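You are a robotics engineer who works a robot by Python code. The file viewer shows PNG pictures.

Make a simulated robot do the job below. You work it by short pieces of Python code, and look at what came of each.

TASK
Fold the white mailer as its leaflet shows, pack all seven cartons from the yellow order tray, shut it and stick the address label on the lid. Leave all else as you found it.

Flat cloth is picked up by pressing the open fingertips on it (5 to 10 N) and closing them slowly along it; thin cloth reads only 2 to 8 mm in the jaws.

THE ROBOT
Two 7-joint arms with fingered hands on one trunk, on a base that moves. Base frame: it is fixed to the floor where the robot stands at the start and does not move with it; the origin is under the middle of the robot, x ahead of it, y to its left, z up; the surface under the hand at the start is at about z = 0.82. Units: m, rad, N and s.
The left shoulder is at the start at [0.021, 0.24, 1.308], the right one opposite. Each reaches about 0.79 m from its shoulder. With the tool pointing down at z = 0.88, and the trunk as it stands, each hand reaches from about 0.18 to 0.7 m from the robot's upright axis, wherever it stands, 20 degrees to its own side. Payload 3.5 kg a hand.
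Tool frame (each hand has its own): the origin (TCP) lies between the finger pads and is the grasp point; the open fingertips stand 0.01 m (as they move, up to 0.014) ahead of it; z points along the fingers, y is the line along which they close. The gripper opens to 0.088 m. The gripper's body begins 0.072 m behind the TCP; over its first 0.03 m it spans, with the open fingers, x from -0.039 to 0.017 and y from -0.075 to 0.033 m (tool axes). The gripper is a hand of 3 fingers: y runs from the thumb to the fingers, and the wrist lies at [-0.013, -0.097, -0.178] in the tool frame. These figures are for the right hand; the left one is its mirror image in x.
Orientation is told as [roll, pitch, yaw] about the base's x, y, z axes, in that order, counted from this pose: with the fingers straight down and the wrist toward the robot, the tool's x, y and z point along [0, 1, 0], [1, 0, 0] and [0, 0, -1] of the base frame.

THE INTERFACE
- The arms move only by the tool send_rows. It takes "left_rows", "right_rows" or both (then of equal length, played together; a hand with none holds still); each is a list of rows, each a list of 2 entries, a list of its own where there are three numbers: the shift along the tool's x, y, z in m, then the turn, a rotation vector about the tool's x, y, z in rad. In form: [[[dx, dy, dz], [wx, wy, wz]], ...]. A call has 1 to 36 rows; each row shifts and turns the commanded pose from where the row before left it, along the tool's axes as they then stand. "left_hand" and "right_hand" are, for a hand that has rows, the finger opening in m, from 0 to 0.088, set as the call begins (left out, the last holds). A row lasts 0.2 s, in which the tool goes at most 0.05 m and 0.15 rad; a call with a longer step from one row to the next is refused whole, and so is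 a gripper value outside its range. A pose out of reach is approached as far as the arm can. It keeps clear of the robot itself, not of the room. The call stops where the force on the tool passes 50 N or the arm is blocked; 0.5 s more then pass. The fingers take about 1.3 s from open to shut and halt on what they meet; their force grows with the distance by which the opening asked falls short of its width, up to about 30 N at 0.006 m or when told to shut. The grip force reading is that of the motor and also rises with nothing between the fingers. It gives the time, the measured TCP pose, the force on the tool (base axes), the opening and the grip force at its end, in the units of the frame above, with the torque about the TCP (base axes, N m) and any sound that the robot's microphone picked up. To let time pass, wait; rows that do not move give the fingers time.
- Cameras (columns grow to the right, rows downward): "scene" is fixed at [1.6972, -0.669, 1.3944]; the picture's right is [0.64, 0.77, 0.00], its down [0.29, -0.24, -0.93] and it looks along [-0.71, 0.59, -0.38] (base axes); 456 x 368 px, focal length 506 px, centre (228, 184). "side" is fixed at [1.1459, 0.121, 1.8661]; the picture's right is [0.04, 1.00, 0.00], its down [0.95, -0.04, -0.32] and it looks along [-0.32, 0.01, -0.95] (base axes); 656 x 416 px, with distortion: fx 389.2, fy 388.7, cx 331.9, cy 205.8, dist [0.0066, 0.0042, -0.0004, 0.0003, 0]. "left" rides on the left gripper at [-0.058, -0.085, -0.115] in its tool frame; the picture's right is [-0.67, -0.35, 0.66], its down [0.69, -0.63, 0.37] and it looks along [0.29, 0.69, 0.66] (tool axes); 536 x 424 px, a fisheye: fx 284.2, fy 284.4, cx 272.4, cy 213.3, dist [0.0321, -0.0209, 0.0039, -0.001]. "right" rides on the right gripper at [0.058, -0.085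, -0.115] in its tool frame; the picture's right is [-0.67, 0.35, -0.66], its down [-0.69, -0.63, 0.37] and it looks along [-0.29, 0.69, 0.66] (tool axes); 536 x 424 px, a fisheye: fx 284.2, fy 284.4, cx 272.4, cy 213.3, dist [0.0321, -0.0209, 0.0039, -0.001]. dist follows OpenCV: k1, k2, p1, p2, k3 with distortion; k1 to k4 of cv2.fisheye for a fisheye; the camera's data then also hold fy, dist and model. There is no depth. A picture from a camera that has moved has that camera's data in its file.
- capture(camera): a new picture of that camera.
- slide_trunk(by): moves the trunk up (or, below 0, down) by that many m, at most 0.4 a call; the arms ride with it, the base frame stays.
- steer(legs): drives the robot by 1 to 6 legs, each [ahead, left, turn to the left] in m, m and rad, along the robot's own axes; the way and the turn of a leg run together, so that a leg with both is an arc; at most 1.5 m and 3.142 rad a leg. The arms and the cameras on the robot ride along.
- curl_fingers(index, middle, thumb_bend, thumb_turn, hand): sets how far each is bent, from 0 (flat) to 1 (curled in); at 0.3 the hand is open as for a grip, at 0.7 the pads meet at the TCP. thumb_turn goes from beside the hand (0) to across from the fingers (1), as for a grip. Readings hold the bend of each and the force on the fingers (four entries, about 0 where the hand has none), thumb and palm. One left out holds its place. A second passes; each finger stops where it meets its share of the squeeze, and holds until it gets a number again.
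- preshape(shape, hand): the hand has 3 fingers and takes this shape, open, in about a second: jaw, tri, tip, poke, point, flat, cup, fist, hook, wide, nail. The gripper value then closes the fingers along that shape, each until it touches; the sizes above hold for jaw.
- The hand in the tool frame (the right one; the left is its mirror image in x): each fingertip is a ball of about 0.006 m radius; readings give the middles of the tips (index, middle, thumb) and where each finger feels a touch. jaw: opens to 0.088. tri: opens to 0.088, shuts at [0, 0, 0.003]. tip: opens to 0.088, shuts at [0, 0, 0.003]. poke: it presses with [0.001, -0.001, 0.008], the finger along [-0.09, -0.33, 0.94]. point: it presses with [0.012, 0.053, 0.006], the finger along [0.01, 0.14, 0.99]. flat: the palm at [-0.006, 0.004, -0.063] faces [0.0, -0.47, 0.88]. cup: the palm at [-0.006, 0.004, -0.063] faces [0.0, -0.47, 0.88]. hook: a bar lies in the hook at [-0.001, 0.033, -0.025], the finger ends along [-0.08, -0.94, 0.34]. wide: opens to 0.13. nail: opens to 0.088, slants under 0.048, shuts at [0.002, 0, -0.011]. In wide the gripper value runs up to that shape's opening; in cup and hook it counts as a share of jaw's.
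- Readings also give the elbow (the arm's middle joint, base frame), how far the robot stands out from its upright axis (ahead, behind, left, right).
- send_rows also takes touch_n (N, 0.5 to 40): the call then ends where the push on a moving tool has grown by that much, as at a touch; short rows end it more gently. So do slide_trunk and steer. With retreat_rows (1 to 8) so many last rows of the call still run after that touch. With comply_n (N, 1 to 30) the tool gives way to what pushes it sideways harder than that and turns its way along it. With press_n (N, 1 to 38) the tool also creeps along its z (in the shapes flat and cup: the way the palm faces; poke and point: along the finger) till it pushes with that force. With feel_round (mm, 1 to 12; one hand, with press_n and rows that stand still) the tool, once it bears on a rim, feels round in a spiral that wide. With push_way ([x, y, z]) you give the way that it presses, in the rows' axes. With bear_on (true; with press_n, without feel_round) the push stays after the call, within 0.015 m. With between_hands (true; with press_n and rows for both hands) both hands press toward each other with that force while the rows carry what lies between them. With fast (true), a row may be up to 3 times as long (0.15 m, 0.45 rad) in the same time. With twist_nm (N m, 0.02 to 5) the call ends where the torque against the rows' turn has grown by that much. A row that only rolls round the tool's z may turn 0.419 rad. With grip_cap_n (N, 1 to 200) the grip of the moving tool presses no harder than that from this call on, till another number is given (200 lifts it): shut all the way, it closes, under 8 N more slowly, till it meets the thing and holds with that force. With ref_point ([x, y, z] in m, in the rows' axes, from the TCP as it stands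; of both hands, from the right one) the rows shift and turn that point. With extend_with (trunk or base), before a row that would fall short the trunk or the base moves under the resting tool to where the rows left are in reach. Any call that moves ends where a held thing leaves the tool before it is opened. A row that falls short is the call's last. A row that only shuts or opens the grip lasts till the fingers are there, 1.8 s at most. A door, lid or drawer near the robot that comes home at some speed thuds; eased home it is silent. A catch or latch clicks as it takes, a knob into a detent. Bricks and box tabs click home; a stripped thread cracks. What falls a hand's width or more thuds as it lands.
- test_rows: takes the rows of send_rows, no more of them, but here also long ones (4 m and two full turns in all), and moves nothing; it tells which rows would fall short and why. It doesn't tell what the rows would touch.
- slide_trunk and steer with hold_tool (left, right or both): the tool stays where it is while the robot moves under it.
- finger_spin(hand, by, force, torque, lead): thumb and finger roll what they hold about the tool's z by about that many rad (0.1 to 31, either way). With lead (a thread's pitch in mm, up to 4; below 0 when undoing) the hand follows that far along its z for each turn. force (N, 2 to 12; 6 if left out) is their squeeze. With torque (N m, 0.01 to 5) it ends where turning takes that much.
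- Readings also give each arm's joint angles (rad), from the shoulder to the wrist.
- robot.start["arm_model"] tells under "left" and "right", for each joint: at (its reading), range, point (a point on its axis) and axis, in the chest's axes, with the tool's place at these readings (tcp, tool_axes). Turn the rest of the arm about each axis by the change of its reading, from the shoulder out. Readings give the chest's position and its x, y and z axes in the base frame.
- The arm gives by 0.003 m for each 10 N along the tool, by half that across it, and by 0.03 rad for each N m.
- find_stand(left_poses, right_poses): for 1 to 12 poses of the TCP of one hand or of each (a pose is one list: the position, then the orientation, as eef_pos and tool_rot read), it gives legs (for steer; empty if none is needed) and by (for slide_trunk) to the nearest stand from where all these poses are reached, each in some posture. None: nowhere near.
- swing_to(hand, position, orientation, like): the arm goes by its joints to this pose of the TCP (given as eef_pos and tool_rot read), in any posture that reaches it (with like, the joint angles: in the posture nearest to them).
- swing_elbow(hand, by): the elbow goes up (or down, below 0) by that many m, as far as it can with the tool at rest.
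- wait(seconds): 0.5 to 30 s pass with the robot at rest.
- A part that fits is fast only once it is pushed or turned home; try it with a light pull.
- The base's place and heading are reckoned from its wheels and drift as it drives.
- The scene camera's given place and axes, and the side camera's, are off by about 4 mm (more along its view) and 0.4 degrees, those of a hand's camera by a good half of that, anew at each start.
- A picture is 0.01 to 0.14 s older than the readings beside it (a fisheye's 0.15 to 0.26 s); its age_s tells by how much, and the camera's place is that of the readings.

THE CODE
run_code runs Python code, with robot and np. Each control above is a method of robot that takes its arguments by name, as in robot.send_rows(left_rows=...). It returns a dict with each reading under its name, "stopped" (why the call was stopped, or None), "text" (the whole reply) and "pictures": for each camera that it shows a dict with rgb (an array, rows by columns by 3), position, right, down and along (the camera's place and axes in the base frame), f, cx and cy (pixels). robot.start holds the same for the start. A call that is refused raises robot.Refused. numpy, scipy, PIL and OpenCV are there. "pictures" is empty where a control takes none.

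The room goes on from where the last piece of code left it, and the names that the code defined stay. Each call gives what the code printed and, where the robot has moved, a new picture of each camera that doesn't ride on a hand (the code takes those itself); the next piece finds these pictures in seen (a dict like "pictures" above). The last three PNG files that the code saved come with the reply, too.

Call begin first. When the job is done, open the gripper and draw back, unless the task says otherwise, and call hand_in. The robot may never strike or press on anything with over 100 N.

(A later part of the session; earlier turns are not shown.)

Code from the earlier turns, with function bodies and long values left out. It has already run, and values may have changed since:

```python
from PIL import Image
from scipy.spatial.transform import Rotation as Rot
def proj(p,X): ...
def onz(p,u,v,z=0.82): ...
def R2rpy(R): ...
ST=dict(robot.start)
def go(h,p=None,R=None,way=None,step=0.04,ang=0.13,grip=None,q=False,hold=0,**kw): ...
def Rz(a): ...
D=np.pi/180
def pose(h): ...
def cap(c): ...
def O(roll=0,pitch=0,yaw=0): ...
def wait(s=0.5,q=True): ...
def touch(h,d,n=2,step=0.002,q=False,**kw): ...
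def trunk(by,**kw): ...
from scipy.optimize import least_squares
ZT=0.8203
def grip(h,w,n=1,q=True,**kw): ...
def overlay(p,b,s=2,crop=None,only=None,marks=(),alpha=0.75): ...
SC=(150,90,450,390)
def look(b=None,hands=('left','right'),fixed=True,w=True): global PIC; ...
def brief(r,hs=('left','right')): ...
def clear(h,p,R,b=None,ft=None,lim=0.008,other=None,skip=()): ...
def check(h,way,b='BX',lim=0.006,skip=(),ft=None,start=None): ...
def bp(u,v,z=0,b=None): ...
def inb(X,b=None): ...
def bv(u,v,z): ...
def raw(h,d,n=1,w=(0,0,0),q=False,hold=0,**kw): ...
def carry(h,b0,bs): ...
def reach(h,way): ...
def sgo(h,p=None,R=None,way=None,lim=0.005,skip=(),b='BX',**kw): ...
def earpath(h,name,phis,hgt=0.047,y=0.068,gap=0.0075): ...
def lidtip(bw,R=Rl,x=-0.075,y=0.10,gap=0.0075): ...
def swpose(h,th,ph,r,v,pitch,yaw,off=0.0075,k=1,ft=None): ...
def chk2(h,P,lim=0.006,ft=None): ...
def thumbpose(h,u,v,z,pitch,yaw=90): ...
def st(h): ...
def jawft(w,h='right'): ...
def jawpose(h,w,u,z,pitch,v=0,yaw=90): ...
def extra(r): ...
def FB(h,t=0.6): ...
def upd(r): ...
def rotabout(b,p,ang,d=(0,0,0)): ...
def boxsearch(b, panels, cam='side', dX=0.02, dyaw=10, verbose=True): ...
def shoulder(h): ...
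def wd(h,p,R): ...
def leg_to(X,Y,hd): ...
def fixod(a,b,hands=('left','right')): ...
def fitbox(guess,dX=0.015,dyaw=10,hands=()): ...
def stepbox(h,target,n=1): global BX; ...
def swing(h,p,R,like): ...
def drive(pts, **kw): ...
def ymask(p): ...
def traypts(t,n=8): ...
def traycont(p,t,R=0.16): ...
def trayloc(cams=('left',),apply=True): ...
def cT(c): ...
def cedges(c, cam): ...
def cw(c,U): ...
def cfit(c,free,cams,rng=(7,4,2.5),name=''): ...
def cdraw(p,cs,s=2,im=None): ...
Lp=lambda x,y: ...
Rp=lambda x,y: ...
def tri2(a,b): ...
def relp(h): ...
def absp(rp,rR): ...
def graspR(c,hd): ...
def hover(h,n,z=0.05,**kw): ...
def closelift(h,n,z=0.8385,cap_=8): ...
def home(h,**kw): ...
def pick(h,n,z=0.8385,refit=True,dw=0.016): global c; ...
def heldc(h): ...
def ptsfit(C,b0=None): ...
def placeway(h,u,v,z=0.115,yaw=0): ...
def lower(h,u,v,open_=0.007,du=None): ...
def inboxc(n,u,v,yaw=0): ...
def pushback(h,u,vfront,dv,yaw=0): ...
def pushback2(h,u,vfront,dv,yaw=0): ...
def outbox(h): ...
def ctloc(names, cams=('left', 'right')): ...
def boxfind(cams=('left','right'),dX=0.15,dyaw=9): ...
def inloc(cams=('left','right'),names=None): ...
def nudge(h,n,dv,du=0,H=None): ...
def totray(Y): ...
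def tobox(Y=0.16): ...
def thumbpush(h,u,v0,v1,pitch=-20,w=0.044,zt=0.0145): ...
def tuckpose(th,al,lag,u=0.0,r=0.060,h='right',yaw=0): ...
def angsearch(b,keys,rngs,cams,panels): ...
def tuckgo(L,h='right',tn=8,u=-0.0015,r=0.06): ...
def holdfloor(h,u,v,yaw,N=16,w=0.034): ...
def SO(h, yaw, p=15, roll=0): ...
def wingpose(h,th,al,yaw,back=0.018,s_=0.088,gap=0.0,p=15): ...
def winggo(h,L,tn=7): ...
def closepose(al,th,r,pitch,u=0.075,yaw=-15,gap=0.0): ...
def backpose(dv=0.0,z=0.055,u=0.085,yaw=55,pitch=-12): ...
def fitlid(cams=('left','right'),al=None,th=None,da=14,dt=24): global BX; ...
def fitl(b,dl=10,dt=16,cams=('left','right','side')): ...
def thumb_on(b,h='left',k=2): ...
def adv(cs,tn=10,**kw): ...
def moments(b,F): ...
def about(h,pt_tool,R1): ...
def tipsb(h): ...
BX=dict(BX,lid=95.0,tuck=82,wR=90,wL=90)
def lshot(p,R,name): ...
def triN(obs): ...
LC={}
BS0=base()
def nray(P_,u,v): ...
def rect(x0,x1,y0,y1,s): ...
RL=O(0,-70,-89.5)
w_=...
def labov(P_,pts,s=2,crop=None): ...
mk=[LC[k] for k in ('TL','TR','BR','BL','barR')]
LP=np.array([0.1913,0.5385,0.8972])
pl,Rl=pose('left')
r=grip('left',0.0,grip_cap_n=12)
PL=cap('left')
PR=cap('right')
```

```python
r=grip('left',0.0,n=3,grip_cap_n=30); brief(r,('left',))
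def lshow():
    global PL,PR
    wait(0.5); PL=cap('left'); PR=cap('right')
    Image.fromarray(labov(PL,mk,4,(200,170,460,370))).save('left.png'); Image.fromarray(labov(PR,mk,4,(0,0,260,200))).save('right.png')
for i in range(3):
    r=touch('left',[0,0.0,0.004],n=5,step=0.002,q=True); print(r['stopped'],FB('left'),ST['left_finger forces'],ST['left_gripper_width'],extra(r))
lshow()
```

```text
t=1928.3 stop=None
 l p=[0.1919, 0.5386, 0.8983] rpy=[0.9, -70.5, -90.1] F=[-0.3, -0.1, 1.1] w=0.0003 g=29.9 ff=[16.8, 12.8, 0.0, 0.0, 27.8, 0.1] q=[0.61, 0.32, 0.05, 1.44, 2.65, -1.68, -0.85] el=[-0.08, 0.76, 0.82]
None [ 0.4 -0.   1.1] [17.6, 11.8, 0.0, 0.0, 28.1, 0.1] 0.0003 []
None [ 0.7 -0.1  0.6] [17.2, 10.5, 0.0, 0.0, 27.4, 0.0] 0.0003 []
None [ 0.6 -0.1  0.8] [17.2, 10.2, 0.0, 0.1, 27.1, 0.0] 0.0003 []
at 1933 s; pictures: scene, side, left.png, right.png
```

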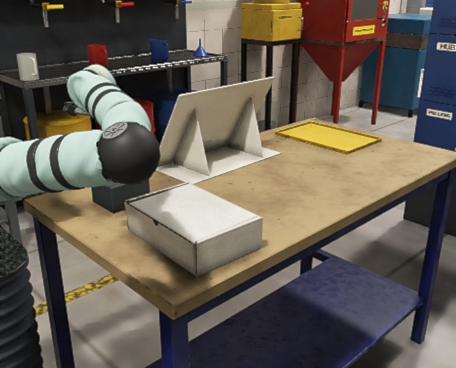

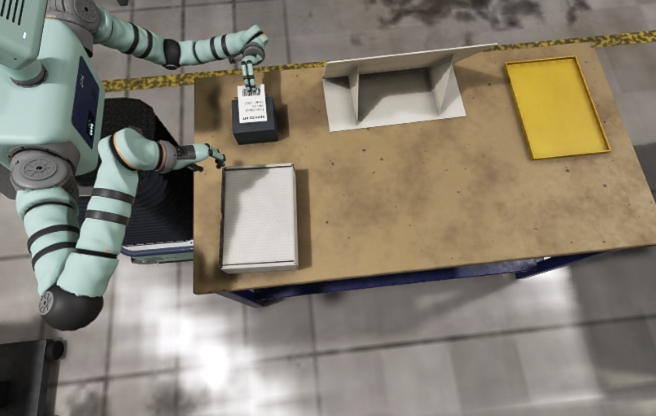

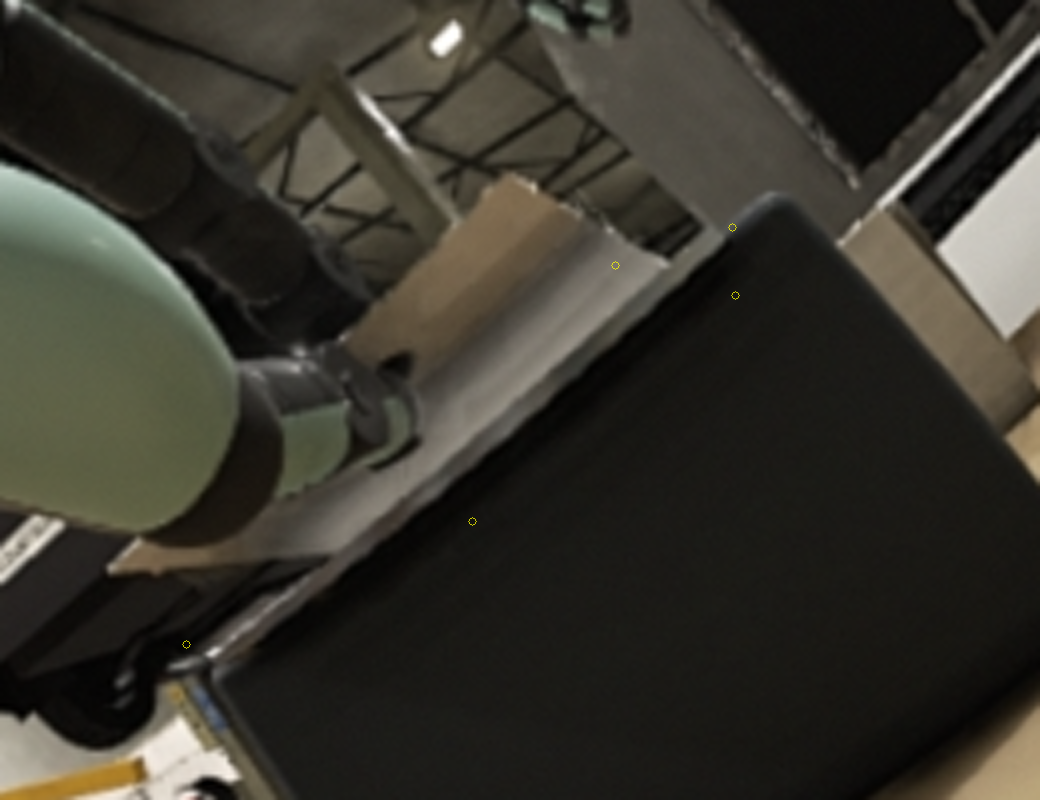

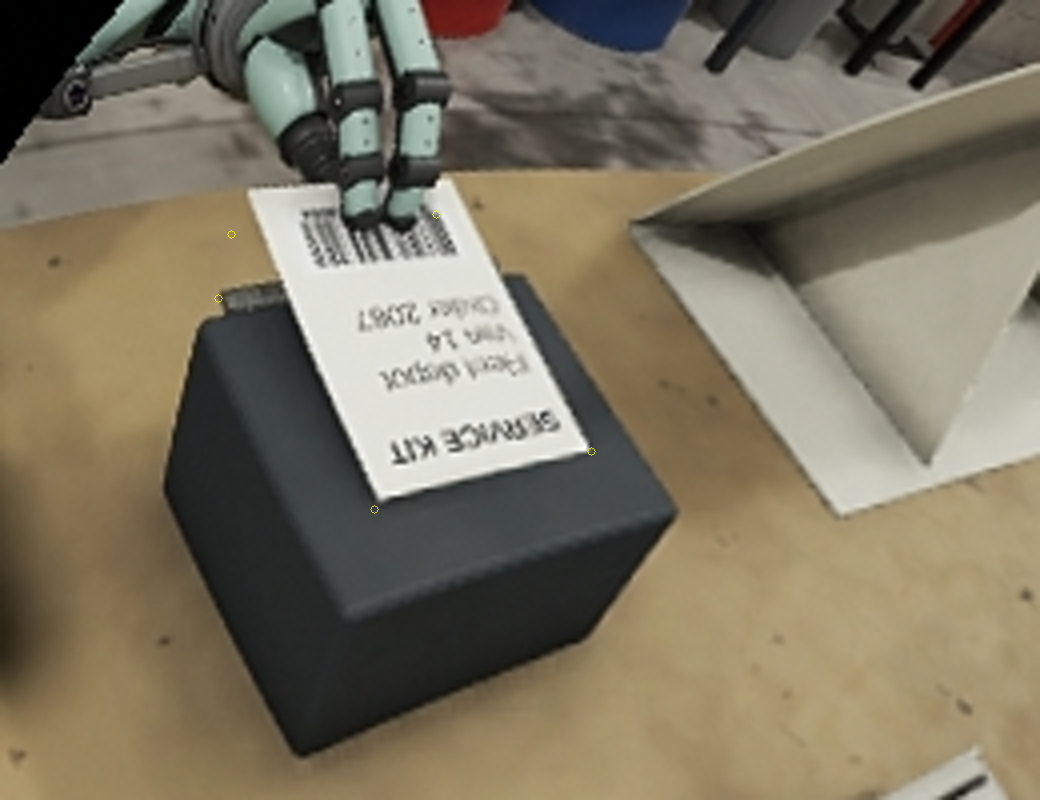

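```python
for i in range(3):
    r=touch('left',[0,0.002,0.012],n=4,step=0.004,q=True); print(r['stopped'],FB('left'),ST['left_finger forces'],ST['left_gripper_width'],extra(r))
    if r['stopped']: break
wait(0.5); PL=cap('left'); PR=cap('right')
Image.fromarray(labov(PL,mk,2)).save('left.png'); Image.fromarray(labov(PR,mk,4,(0,0,260,200))).save('right.png')
```

```text
None [-0.  -0.1  0.2] [17.3, 9.6, 0.0, 0.0, 26.9, 0.0] 0.0003 []
None [ 0.2  0.4 -0.1] [16.7, 10.1, 0.0, 0.0, 26.9, 0.0] 0.0003 []
None [ 0.5  0.3 -0.2] [16.7, 10.1, 0.1, 0.0, 26.9, 0.1] 0.0003 []
at 1939 s; pictures: scene, side, left.png, right.png
```

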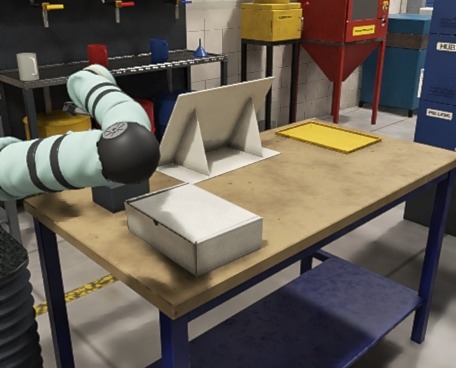

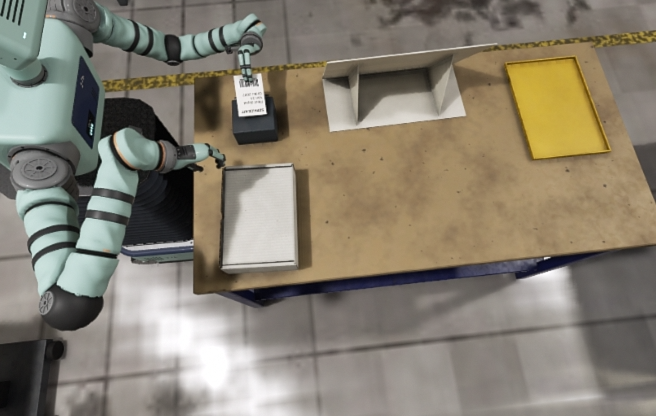

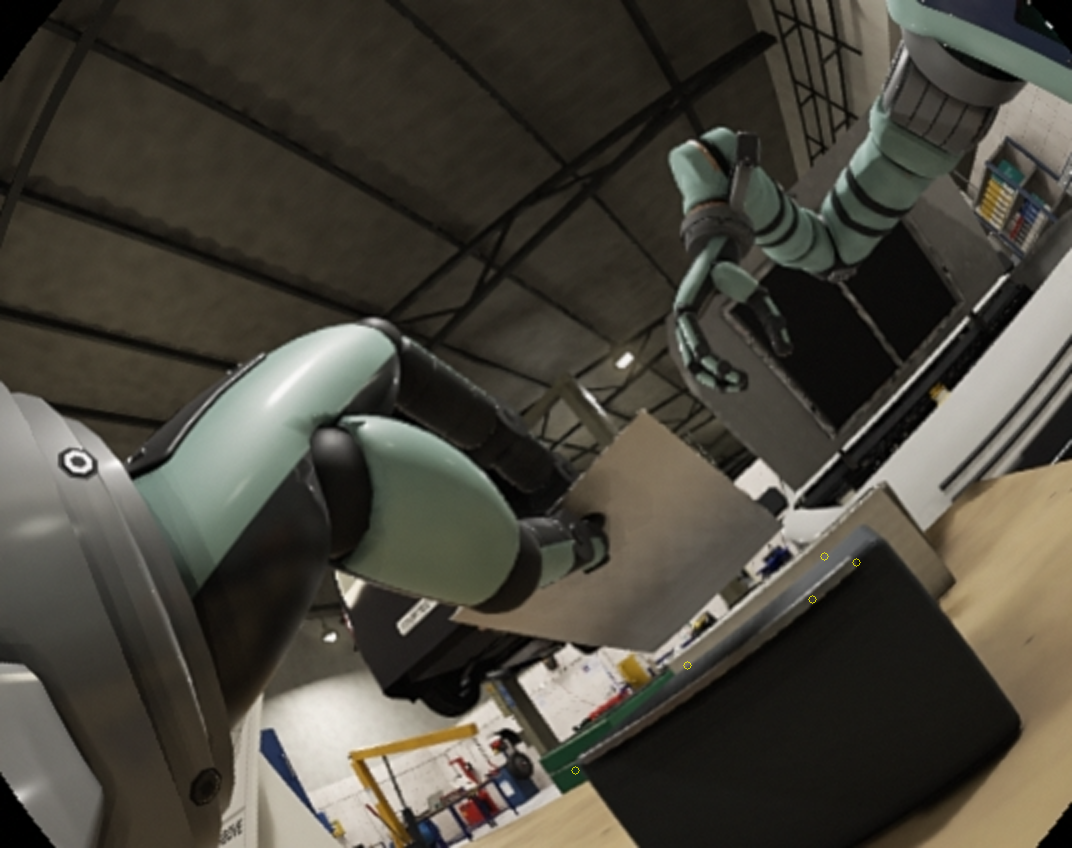

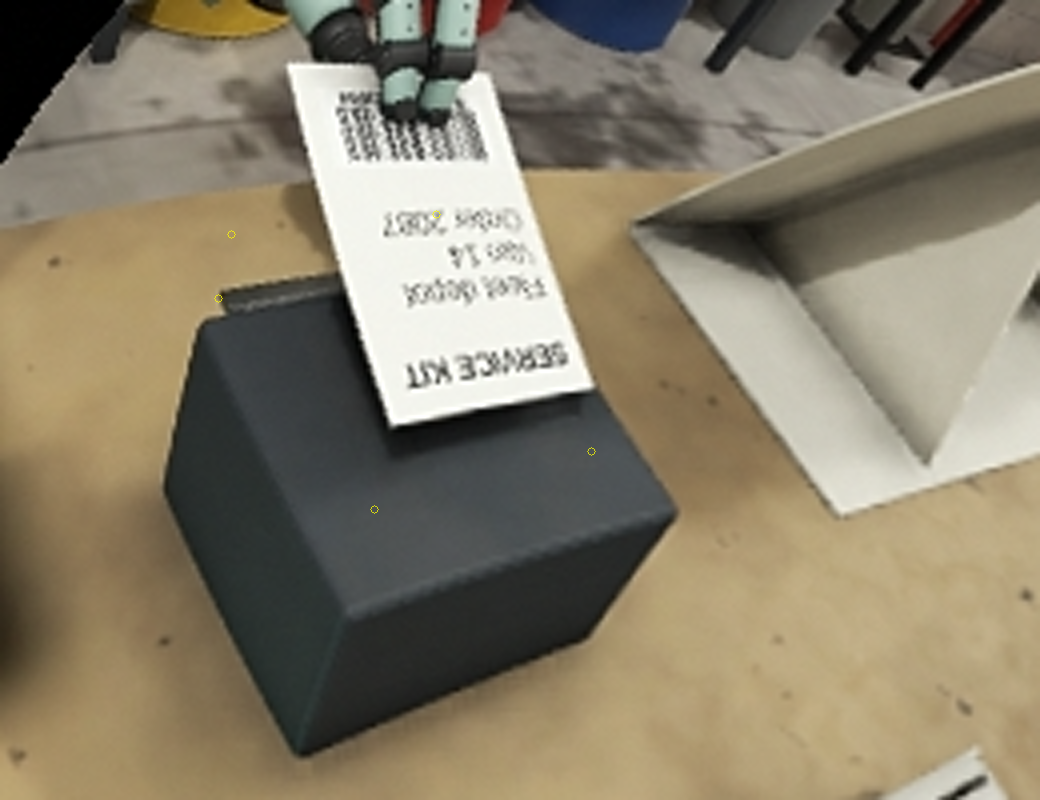

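```python
LW,LH=0.076,0.1125
# label frame: x to the reader's right, y toward the text's top, z out of the printed face
LM={'TL':(-LW/2,LH/2,0),'TR':(LW/2,LH/2,0),'BR':(LW/2,-LH/2,0),'BL':(-LW/2,-LH/2,0)}
def labfit(obs,p_init,R_init):
    def res(x):
        R=R_init@Rot.from_rotvec(x[3:]).as_matrix(); p=p_init+x[:3]
        return np.concatenate([proj(P_,p+R@np.array(LM[k]))-np.array(q) for P_,k,q in obs])
    s=least_squares(res,np.zeros(6)); print('res',np.round(s.fun,1))
    return p_init+s.x[:3],R_init@Rot.from_rotvec(s.x[3:]).as_matrix()
d2=lambda q,s,o=(0,0):((q[0]+0.5)/s-0.5+o[0],(q[1]+0.5)/s-0.5+o[1])
obsL=[(PL,k,d2(q,2)) for k,q in {'BR':(643,409),'TR':(781,524),'TL':(654,652),'BL':(450,619)}.items()]
obsR=[(PR,k,d2(q,4)) for k,q in {'BR':(287,63),'BL':(489,73),'TL':(593,388),'TR':(391,426)}.items()]
pl,Rl=pose('left'); Rin=Rl@np.array([[-1,0,0],[0,0,1],[0,1,0.]]); pin=pl+Rl@np.array([0,0,0.044])
for o in (obsL,obsR,obsL+obsR):
    p_,R_=labfit(o,pin,Rin); LT=(Rl.T@(p_-pl),Rl.T@R_); print(np.round(LT[0],4),np.round(Rot.from_matrix(Rin.T@R_).as_rotvec()/D,1),[np.round(p_+R_@np.array(v),4).tolist() for v in LM.values()])
```

```text
res [-0.3 -0.   0.7 -0.3 -0.9  0.3  0.4  0. ]
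[0.0022 0.0021 0.0435] [ 0.7 -6.4  1.3] [[0.2333, 0.4538, 0.9117], [0.1578, 0.4485, 0.9188], [0.1538, 0.5548, 0.9556], [0.2293, 0.56, 0.9485]]
res [-0.  -0.1  0.1  0.2 -0.  -0.2  0.   0.1]
[0.001  0.0027 0.0446] [ 0.  -6.8  1.6] [[0.2322, 0.453, 0.9111], [0.1568, 0.4472, 0.9185], [0.1524, 0.553, 0.9566], [0.2278, 0.5588, 0.9492]]
res [-0.  -0.   1.1 -0.1 -0.5  0.5  0.8 -0.   0.3 -0.1  0.4  0.2  0.4 -0.8
  0.2 -0.9]
[0.0021 0.002  0.0437] [ 0.5 -6.4  1.3] [[0.2331, 0.4537, 0.9114], [0.1576, 0.4485, 0.9185], [0.1538, 0.5546, 0.9556], [0.2292, 0.5598, 0.9485]]
at 1939 s; pictures: none, as the robot has not moved
```

```python
def labpose(tilt,u=0.019,vfar=LH/2,zfar=0.0785,dyaw=0.0):
    # TCP pose for the label with its far edge at (u,vfar,zfar) in the box, near end raised by tilt
    Rlab=Rz((BX['yaw']+dyaw)*D)@Rot.from_euler('x',-tilt*D).as_matrix(); pc=bp(u,vfar,zfar)-Rlab@np.array([0,LH/2,0])
    Rt=Rlab@LT[1].T; return pc-Rt@LT[0],Rt
def labcorners(inbox=True):
    pl,Rl=pose('left'); X=[pl+Rl@(LT[0]+LT[1]@np.array(v)) for v in LM.values()]; return np.array([inb(x) for x in X]) if inbox else np.array(X)
pl,Rl=pose('left')
sgo('left',way=[(pl+np.array([0,0.02,0.05]),Rl),(np.array([0.19,0.61,1.03]),O(0,-65,-55)),(np.array([0.17,0.60,1.03]),O(0,-60,-20))],step=0.02,ang=0.08)
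trunk(0.095)
for t_ in (20,25,30):
    p_,R_=labpose(t_); print(t_,np.round(p_,3),np.round(R2rpy(R_)/D,1),clear('left',p_,R_,BX,lim=0.03))
    for dY in (0.33,0.40): print('   ',dY,reach('left',[(p_+[0,dY,0.05],R_),(p_+[0,dY,0],R_)]))
```

```text
Traceback (most recent call last):
  File "code253", line 9, in <module>
    sgo('left',way=[(pl+np.array([0,0.02,0.05]),Rl),(np.array([0.19,0.61,1.03]),O(0,-65,-55)),(np.array([0.17,0.60,1.03]),O(0,-60,-20))],step=0.02,ang=0.08)
    ~~~^^^^^^^^^^^^^^^^^^^^^^^^^^^^^^^^^^^^^^^^^^^^^^^^^^^^^^^^^^^^^^^^^^^^^^^^^^^^^^^^^^^^^^^^^^^^^^^^^^^^^^^^^^^^^^^^^^^^^^^^^^^^^^^^^^^^^^^^^^^^^^^^^^^^^
  File "code58", line 11, in sgo
    if t: raise Unsafe(t)
          ^^^^^^^^^^^^^^^
Unsafe: left hand would fall short: row 3 (row 3: joint 4 at its end (1 is at the shoulder); short by 0.005 m and 0.122 rad; another posture of the arm reaches the last pose; with extend_with the robot looks for a place from which the rows are in reach)
at 1939 s; pictures: scene, side
```

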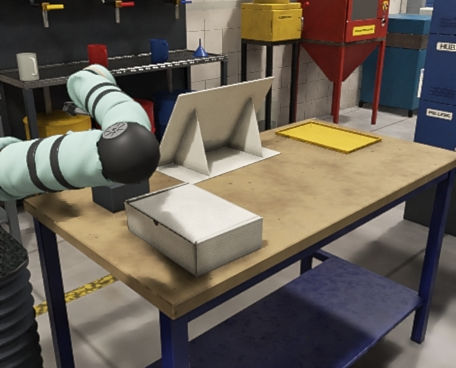

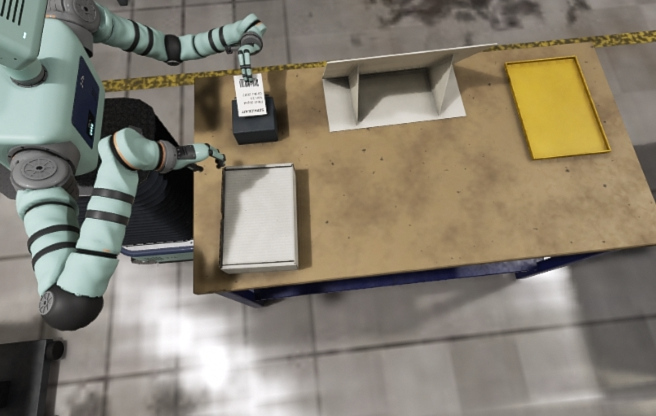

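```python
trunk(0.095)
pl,Rl=pose('left'); print(labcorners(False))
sgo('left',way=[(np.array([0.20,0.60,1.03]),O(0,-65,-55)),(np.array([0.21,0.58,1.02]),O(0,-62,-30))],step=0.02,ang=0.08)
for t_ in (20,25,30):
    p_,R_=labpose(t_); print(t_,np.round(p_,3),np.round(R2rpy(R_)/D,1),clear('left',p_,R_,BX,lim=0.03))
    for dY in (0.33,0.40): print('   ',dY,reach('left',[(p_+[0,dY,0.05],R_),(p_+[0,dY,0],R_)]))
```

```text
t=1940.6 stop=None
 l p=[0.1919, 0.5445, 1.0384] rpy=[0.3, -70.2, -89.8] F=[-0.6, -0.8, 0.3] w=0.0003 g=29.9 ff=[16.7, 10.2, 0.0, 0.0, 27.1, 0.2] q=[0.64, 0.33, 0.03, 1.33, 2.67, -1.67, -0.82] el=[-0.08, 0.76, 0.95]
 r p=[0.1109, 0.2494, 1.1232] rpy=[-0.4, -5.3, 14.7] F=[-0.5, -0.3, 0.2] w=0.0307 g=0.0 ff=[0.0, 0.0, 0.0, 0.0, 0.0, 0.1] q=[1.39, 1.48, -0.88, 2.37, 1.72, -1.52, 1.51] el=[-0.11, -0.05, 1.26]
chest [-0.313  0.444  1.187] [ 0.995 -0.006 -0.102] [-0.262, 0.193] [0.575, 0.254, 0.376, 0.556] elbows [-0.08282992  0.75703414  0.9538    ] [-0.11369767 -0.0510327   1.2583    ]
[[0.23401012 0.45226644 1.00328265]
 [0.15853241 0.44713272 1.01054629]
 [0.15488776 0.55326352 1.04768414]
 [0.23036547 0.55839724 1.0404205 ]]
t=1943.9 stop=None
 l p=[0.209, 0.5805, 1.0225] rpy=[-0.4, -61.9, -29.7] F=[-0.9, -0.2, 0.5] w=0.0003 g=29.7 ff=[16.8, 10.1, 0.1, 0.1, 27.0, 0.1] q=[0.2, 0.15, -0.0, 2.08, 1.1, -0.63, -0.46] el=[-0.21, 0.73, 0.89]
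20 [0.16  0.147 0.931] [ 15.4 -68.6 -20. ] {'palm/fw': 30, 'thb/fw': 13, 'thb/lid': 22, 'thb/tuck': 22, 'idxT/lid': 30, 'midT/lid': 29, 'thm/fw': 18, 'thm/lid': 15, 'thm/tuck': 18, 'thmT/lid': 24}
    0.33 None
    0.4 None
25 [0.164 0.147 0.939] [ 11.9 -63.8 -16.8] {'thb/fw': 26, 'thm/lid': 26, 'thm/tuck': 29}
    0.33 None
    0.4 None
30 [0.167 0.147 0.947] [  9.5 -58.9 -14.7] {}
    0.33 None
    0.4 None
at 1944 s; pictures: scene, side
```

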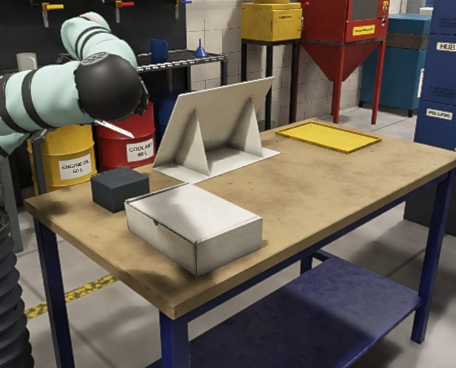

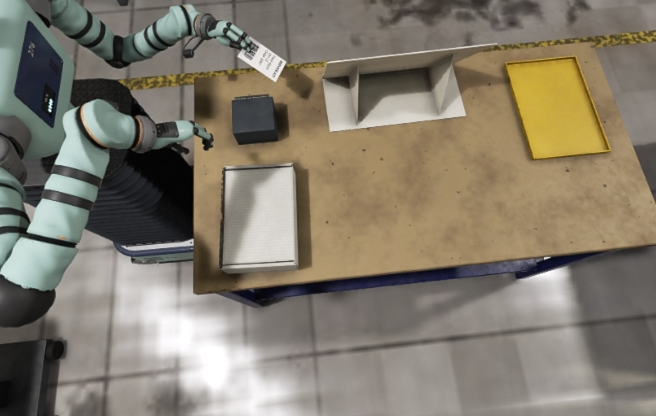

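```python
drive([(BS0[0],BS0[1]-0.025,0)])
pr,Rr=pose('right'); sgo('right',np.array([0.20,-0.06,1.04]),O(0,-8,35),step=0.03,ang=0.1)
look(BX)
```

```text
t=1947 base [-0.324  0.09 ] -0.4 None []
t=1948.8 stop=None
 r p=[0.2001, -0.059, 1.0394] rpy=[-0.0, -7.9, 34.8] F=[0.2, -0.3, 0.1] w=0.0307 g=0.1 ff=[0.0, 0.0, 0.0, 0.0, 0.0, 0.0] q=[1.18, 1.15, -0.91, 1.99, 1.48, -1.16, 0.85] el=[-0.06, -0.37, 1.17]
at 1949 s; pictures: scene, side, fixed.png, left.png, right.png
```

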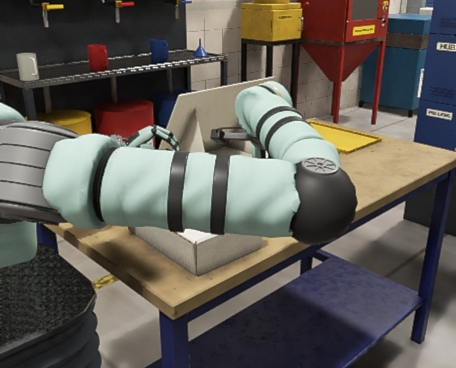

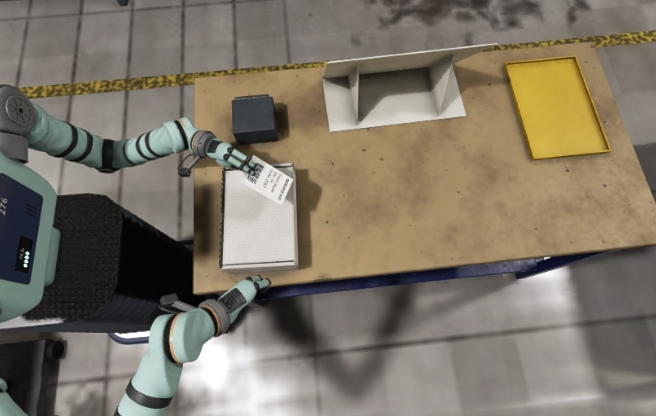

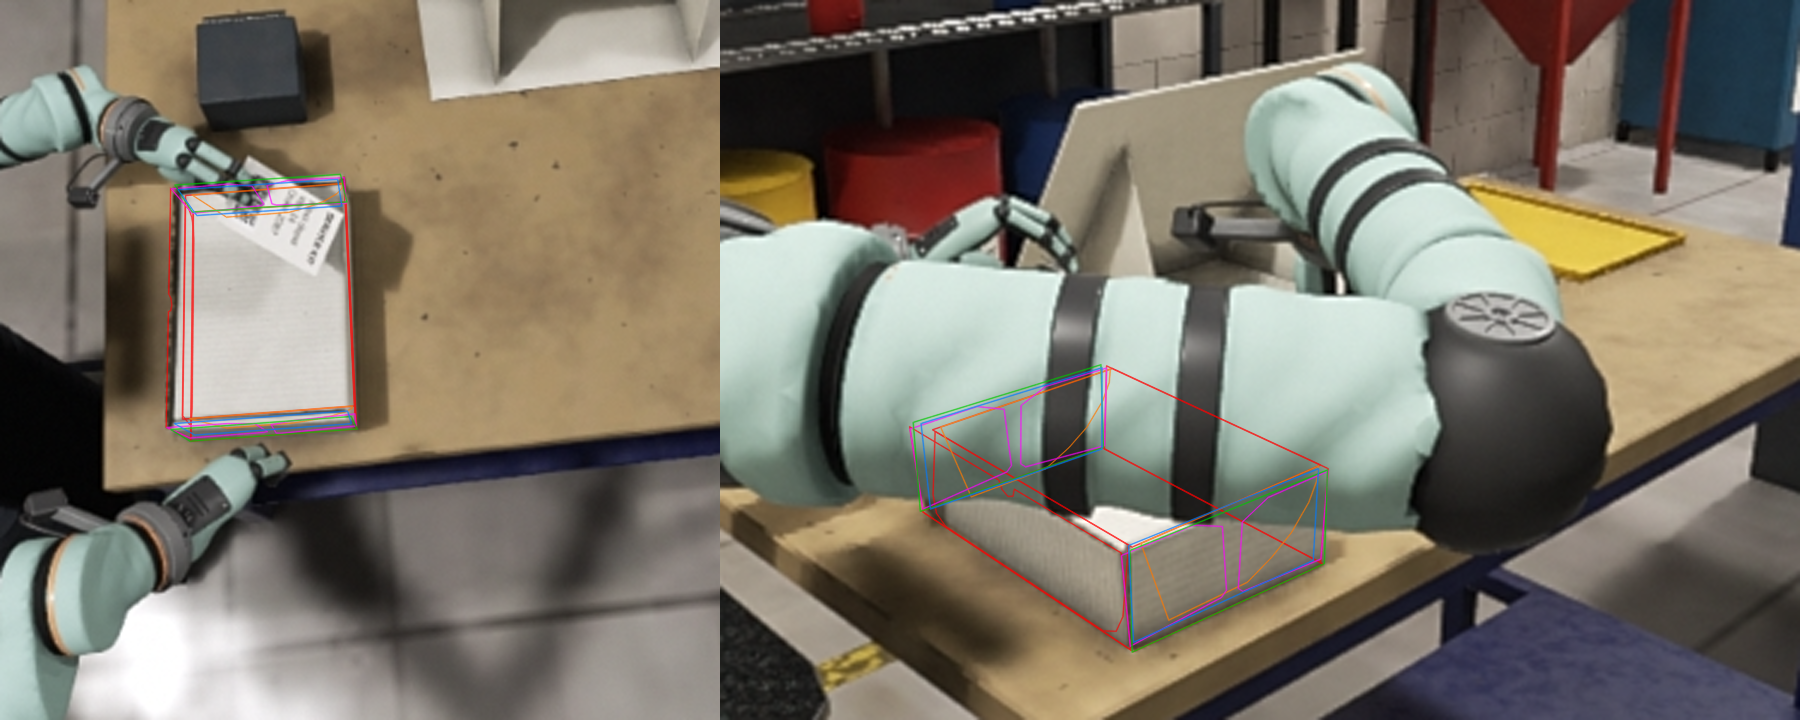

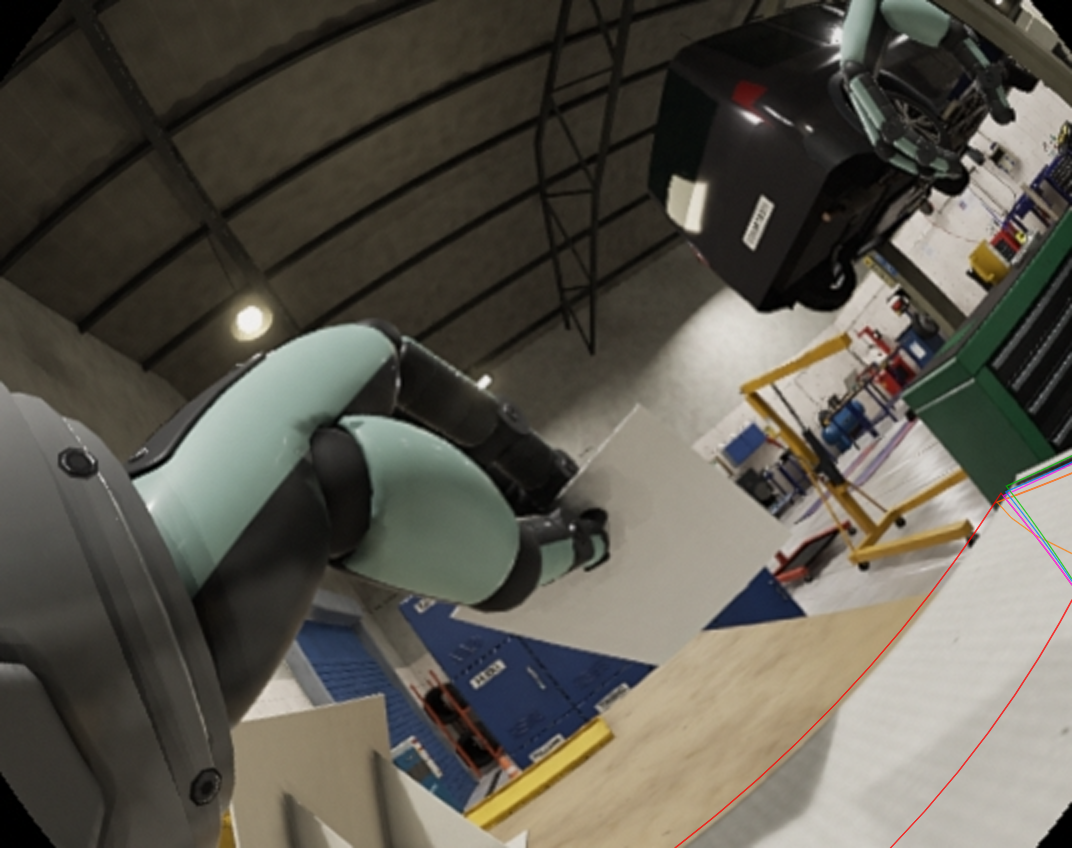

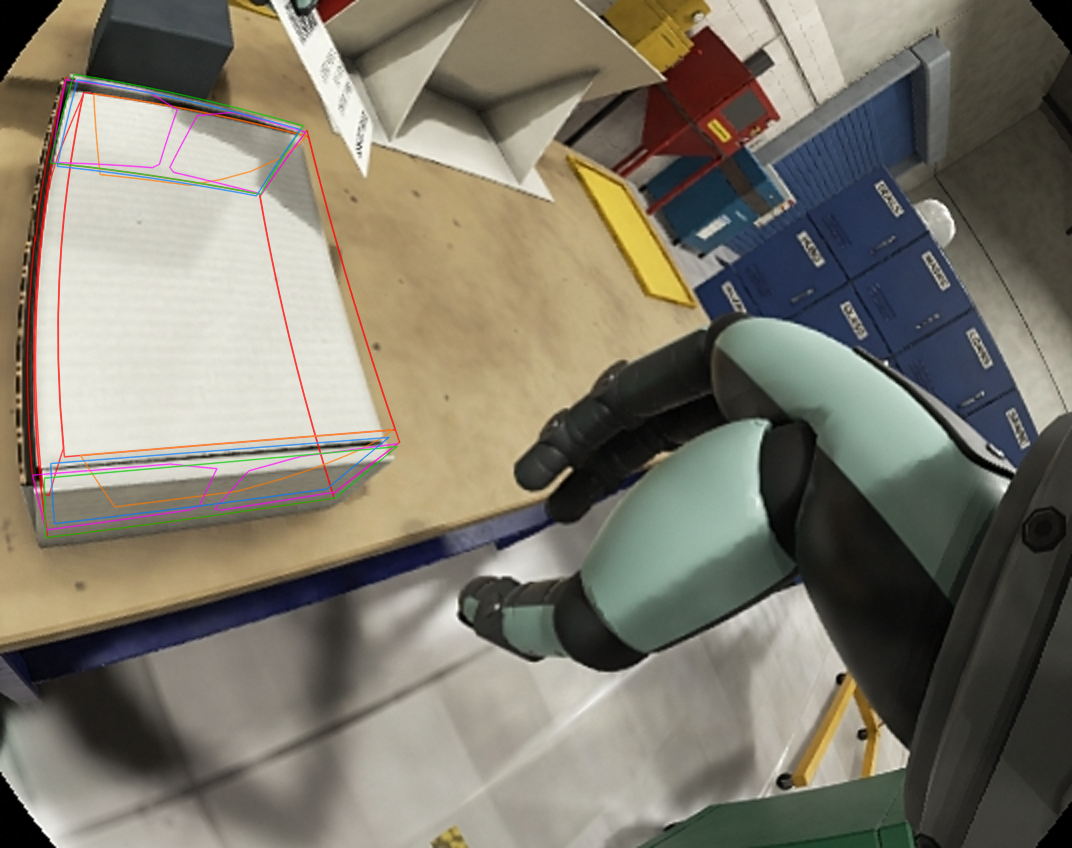

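```python
pl,Rl=pose('left')
obsL=[(PIC['left'],k,d2(q,2)) for k,q in {'BR':(638,403),'TR':(791,528),'TL':(657,665),'BL':(452,613)}.items()]
p_,R_=labfit(obsL,pl+Rl@LT[0],Rl@LT[1]); LT=(Rl.T@(p_-pl),Rl.T@R_); print(np.round(LT[0],4),np.round(Rot.from_matrix((Rl@np.array([[-1,0,0],[0,0,1],[0,1,0.]])).T@R_).as_rotvec()/D,1))
ph,Rh=labpose(23,zfar=0.0785+0.025)
sgo('left',way=[(ph+np.array([0.01,0.01,0.03]),Rh),(ph,Rh)],step=0.015,ang=0.06)
look(None)
print(labcorners())
```

```text
res [ 0.2 -0.5 -0.9  1.3  1.2 -1.1 -0.4  0.4]
[ 0.0017 -0.0004  0.0409] [-2.9 -7.7  1.4]
t=1953.3 stop=None
 l p=[0.1637, 0.1459, 0.959] rpy=[18.0, -68.8, -23.3] F=[0.3, 0.4, 0.4] w=0.0003 g=29.9 ff=[16.2, 9.7, 0.1, 0.0, 26.0, 0.0] q=[0.14, 0.23, -0.67, 1.96, -1.31, -0.71, 1.59] el=[-0.24, 0.38, 0.89]
[[-0.0171  0.0553  0.1021]
 [ 0.0589  0.055   0.1025]
 [ 0.0583 -0.0485  0.1466]
 [-0.0177 -0.0482  0.1462]]
at 1954 s; pictures: scene, side, fixed.png, left.png, right.png
```

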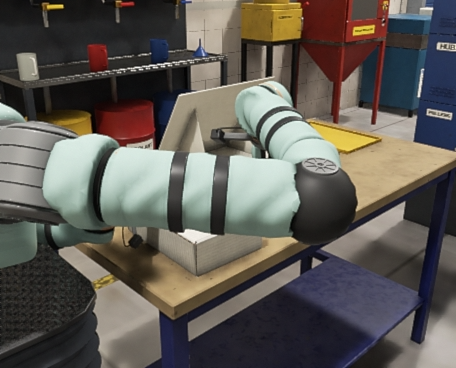

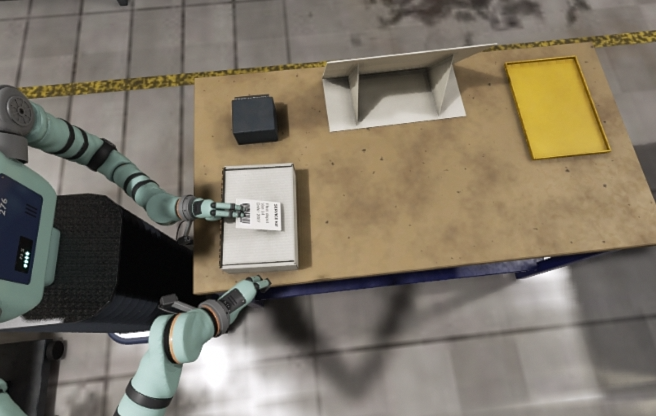

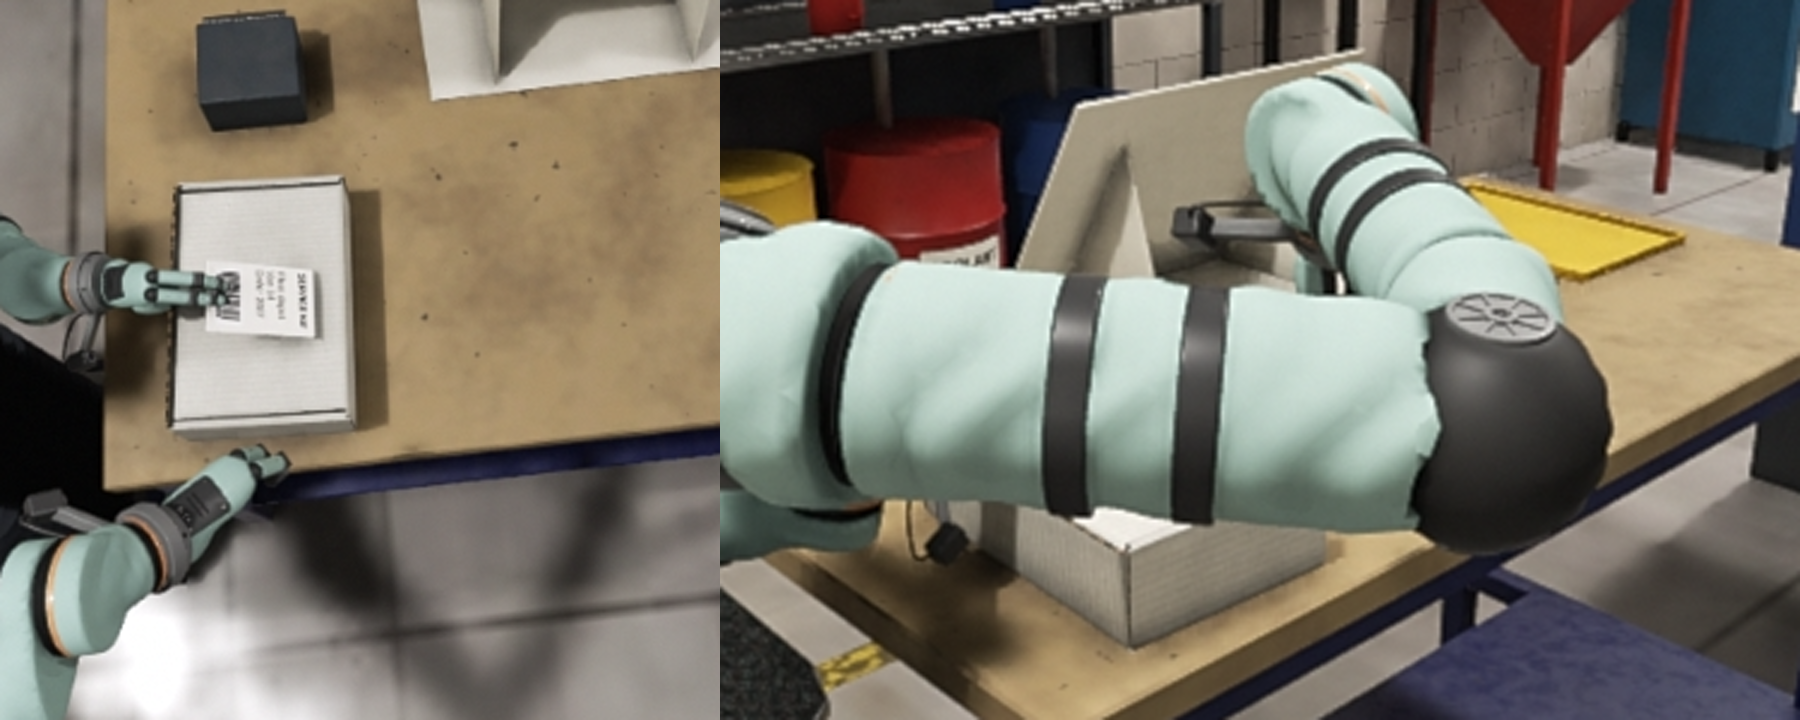

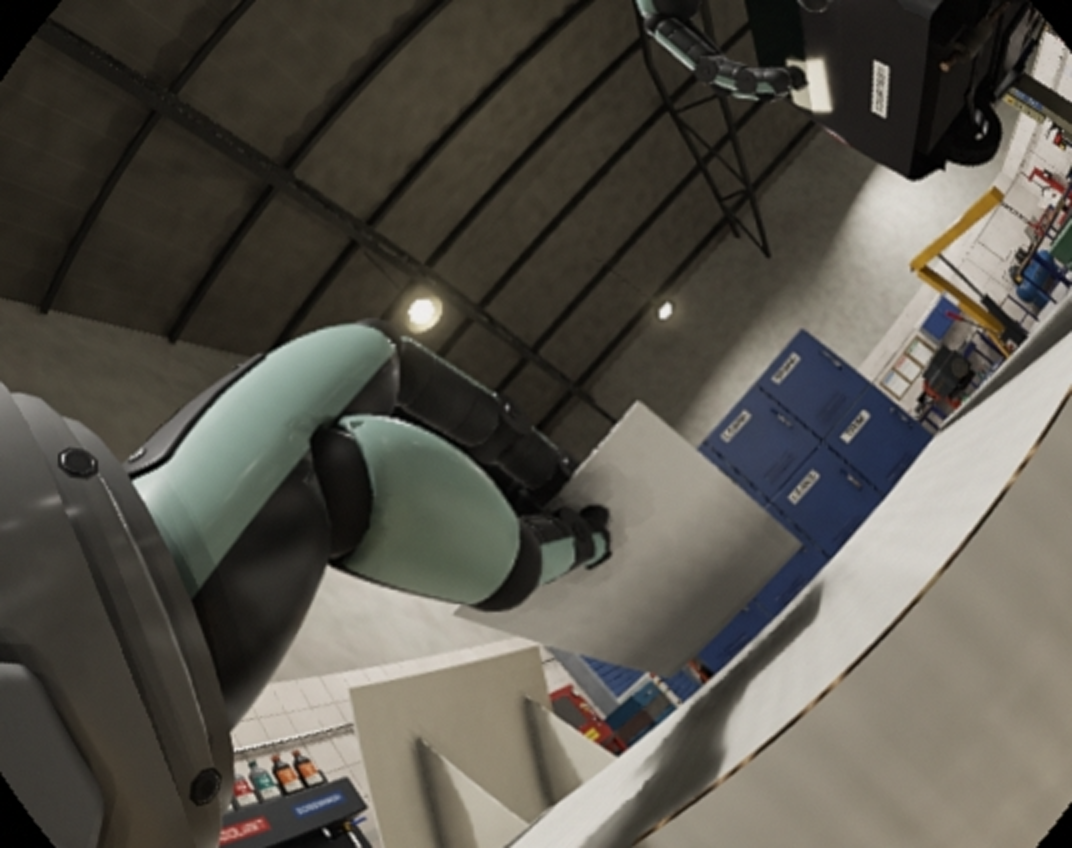

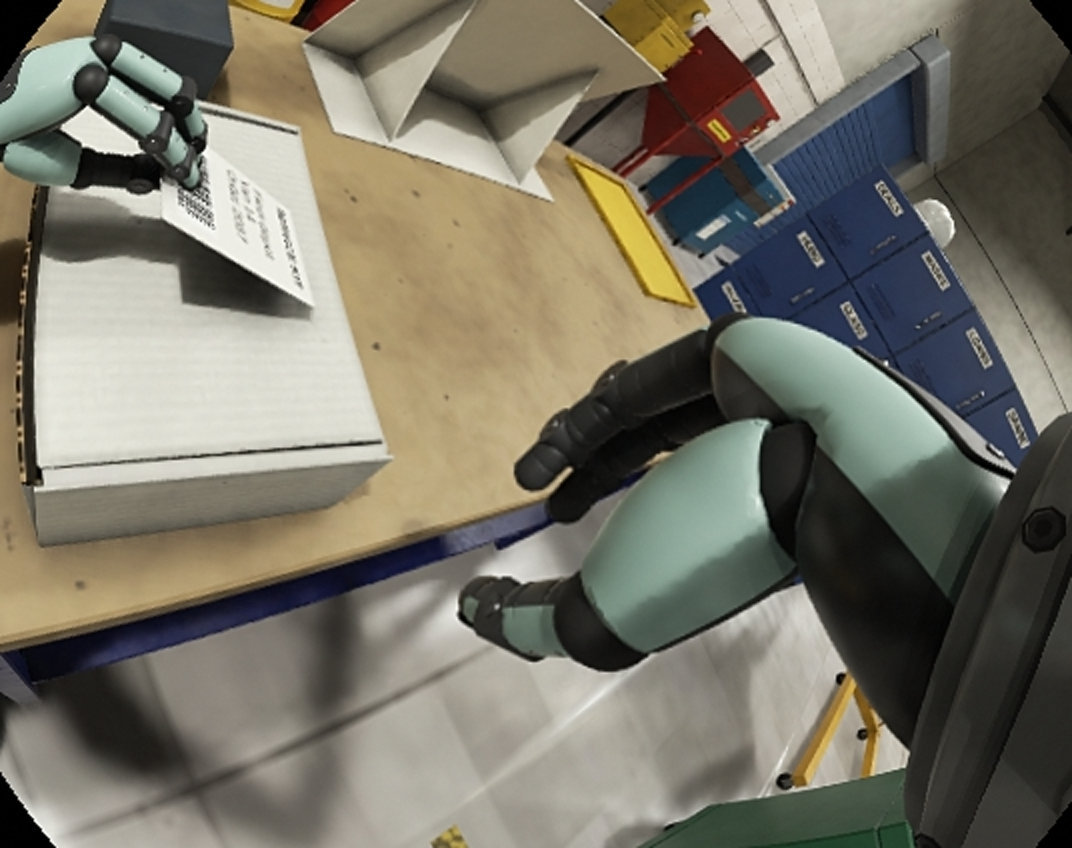

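```python
pl,Rl=pose('left')
obsL=[(PIC['left'],k,d2(q,2)) for k,q in {'BR':(637,400),'TR':(804,545),'TL':(672,680),'BL':(452,612)}.items()]
obsR=[(PIC['right'],k,d2(q,2)) for k,q in {'TR':(313,308),'BR':(162,218),'TL':(288,208)}.items()]
p_,R_=labfit(obsL+obsR,pl+Rl@LT[0],Rl@LT[1]); LT=(Rl.T@(p_-pl),Rl.T@R_); print(np.round(LT[0],4),np.round(Rot.from_matrix((Rl@np.array([[-1,0,0],[0,0,1],[0,1,0.]])).T@R_).as_rotvec()/D,1))
print(labcorners())
bo=[((0.1395,0.0935,0.0805),(390,459)),((0.1395,-0.0935,0.0805),(33,487)),((-0.1395,0.0935,0.0805),(300,128)),((0.1395,-0.0935,0.0),(41,545)),((0.1395,0.0935,0.0),(335,507))]
def resb(x):
    bb=dict(BX,X=x[0],Y=x[1],yaw=x[2]); return np.concatenate([proj(PIC['right'],bp(*c_,b=bb))-d2(q,2) for c_,q in bo])
s_=least_squares(resb,[BX['X'],BX['Y'],BX['yaw']],x_scale=[.001,.001,.5]); print(s_.x,np.round(s_.fun,1))
BR_=dict(BX,X=s_.x[0],Y=s_.x[1],yaw=s_.x[2]); print(np.array([inb(x,BR_) for x in labcorners(False)]))
# side camera: label corners on their known heights, in the box as the side camera sees it
zs=labcorners(False)[:,2]
print(np.array([inb(onz(PIC['side'],*d2(q,2.4,SC[:2]),z=z_)) for q,z_ in zip([(314,267),(315,338),(206,332),(207,260)],zs)]))
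print(np.array([inb(onz(PIC['side'],*d2(q,2.4,SC[:2]),z=ZT+0.0805)) for q in [(177,184),(344,176),(172,428),(352,421)]]))
Image.fromarray(overlay(PIC['side'],None,7,(210,155,310,280))).save('z.png')
```

```text
res [ 1.   0.1  0.  -0.4 -0.7 -0.5 -0.3  0.3 -0.7 -0.1  0.6 -1.1 -0.4  1. ]
[ 0.0017 -0.0035  0.0414] [-7.6 -8.   1.5]
[[-0.0178  0.0524  0.0949]
 [ 0.0582  0.0527  0.0953]
 [ 0.0583 -0.0468  0.1479]
 [-0.0177 -0.0471  0.1474]]
[1.96165989e-01 1.62100705e-01 2.67118711e+02] [ 2.1 -1.3  0.4  0.3  1.  -0.2 -1.5  0.6 -1.8  0.2]
[[-0.0222  0.0553  0.0949]
 [ 0.0538  0.0565  0.0953]
 [ 0.0551 -0.043   0.1479]
 [-0.0209 -0.0442  0.1474]]
[[-0.0234  0.0618  0.0949]
 [ 0.0557  0.0604  0.0953]
 [ 0.0561 -0.0413  0.1479]
 [-0.0201 -0.0407  0.1474]]
[[-0.1385 -0.0903  0.0805]
 [-0.135   0.0973  0.0805]
 [ 0.137  -0.0913  0.0805]
 [ 0.1432  0.0941  0.0805]]
at 1954 s; pictures: z.png
```

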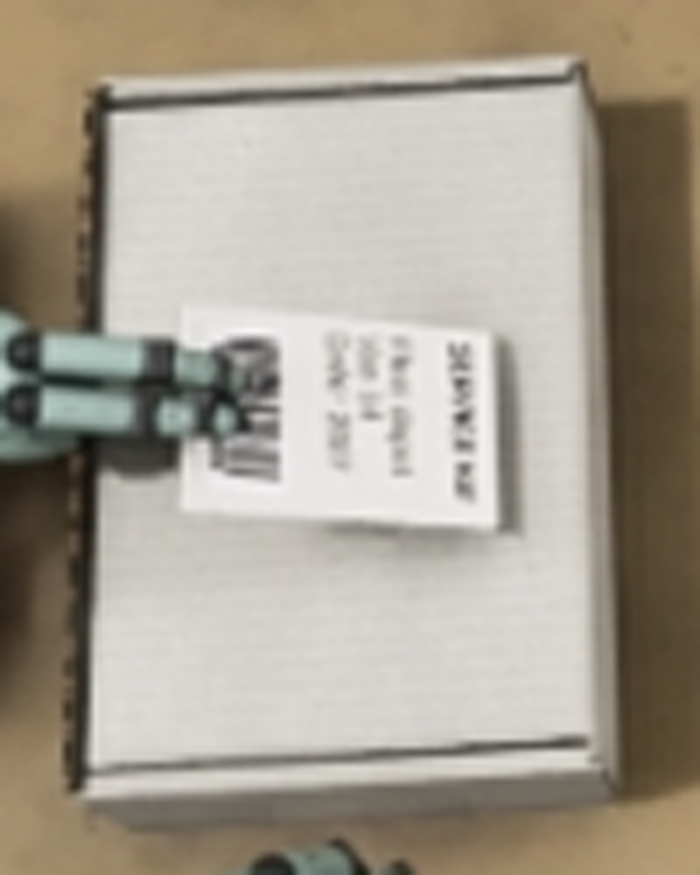

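```python
BXW=dict(BX); BX=dict(BR_,bw=88.5,lid=92.8,tuck=86)
lc=labcorners(); far=lc[:2].mean(0); dd=np.array([0.019,0.056,0.083])-far; print(dd)
raw('left',bv(*dd),4,q=True); print(FB('left'),labcorners())
r=touch('left',bv(0,-0.002,-0.008),n=2,step=0.002,q=True); print(r['stopped'],FB('left'),extra(r))
look(None,w=False); print(labcorners())
```

```text
[ 3.20e-03  1.00e-04 -1.21e-02]
[-0.2  0.2  0.1] [[-0.0194  0.0552  0.0826]
 [ 0.0566  0.0564  0.083 ]
 [ 0.0578 -0.043   0.1356]
 [-0.0182 -0.0442  0.1351]]
None [ 0.2 -0.2  0.3] []
[[-0.0196  0.0543  0.075 ]
 [ 0.0564  0.0555  0.0755]
 [ 0.0576 -0.044   0.1279]
 [-0.0184 -0.0452  0.1274]]
at 1958 s; pictures: scene, side, fixed.png, left.png, right.png
```

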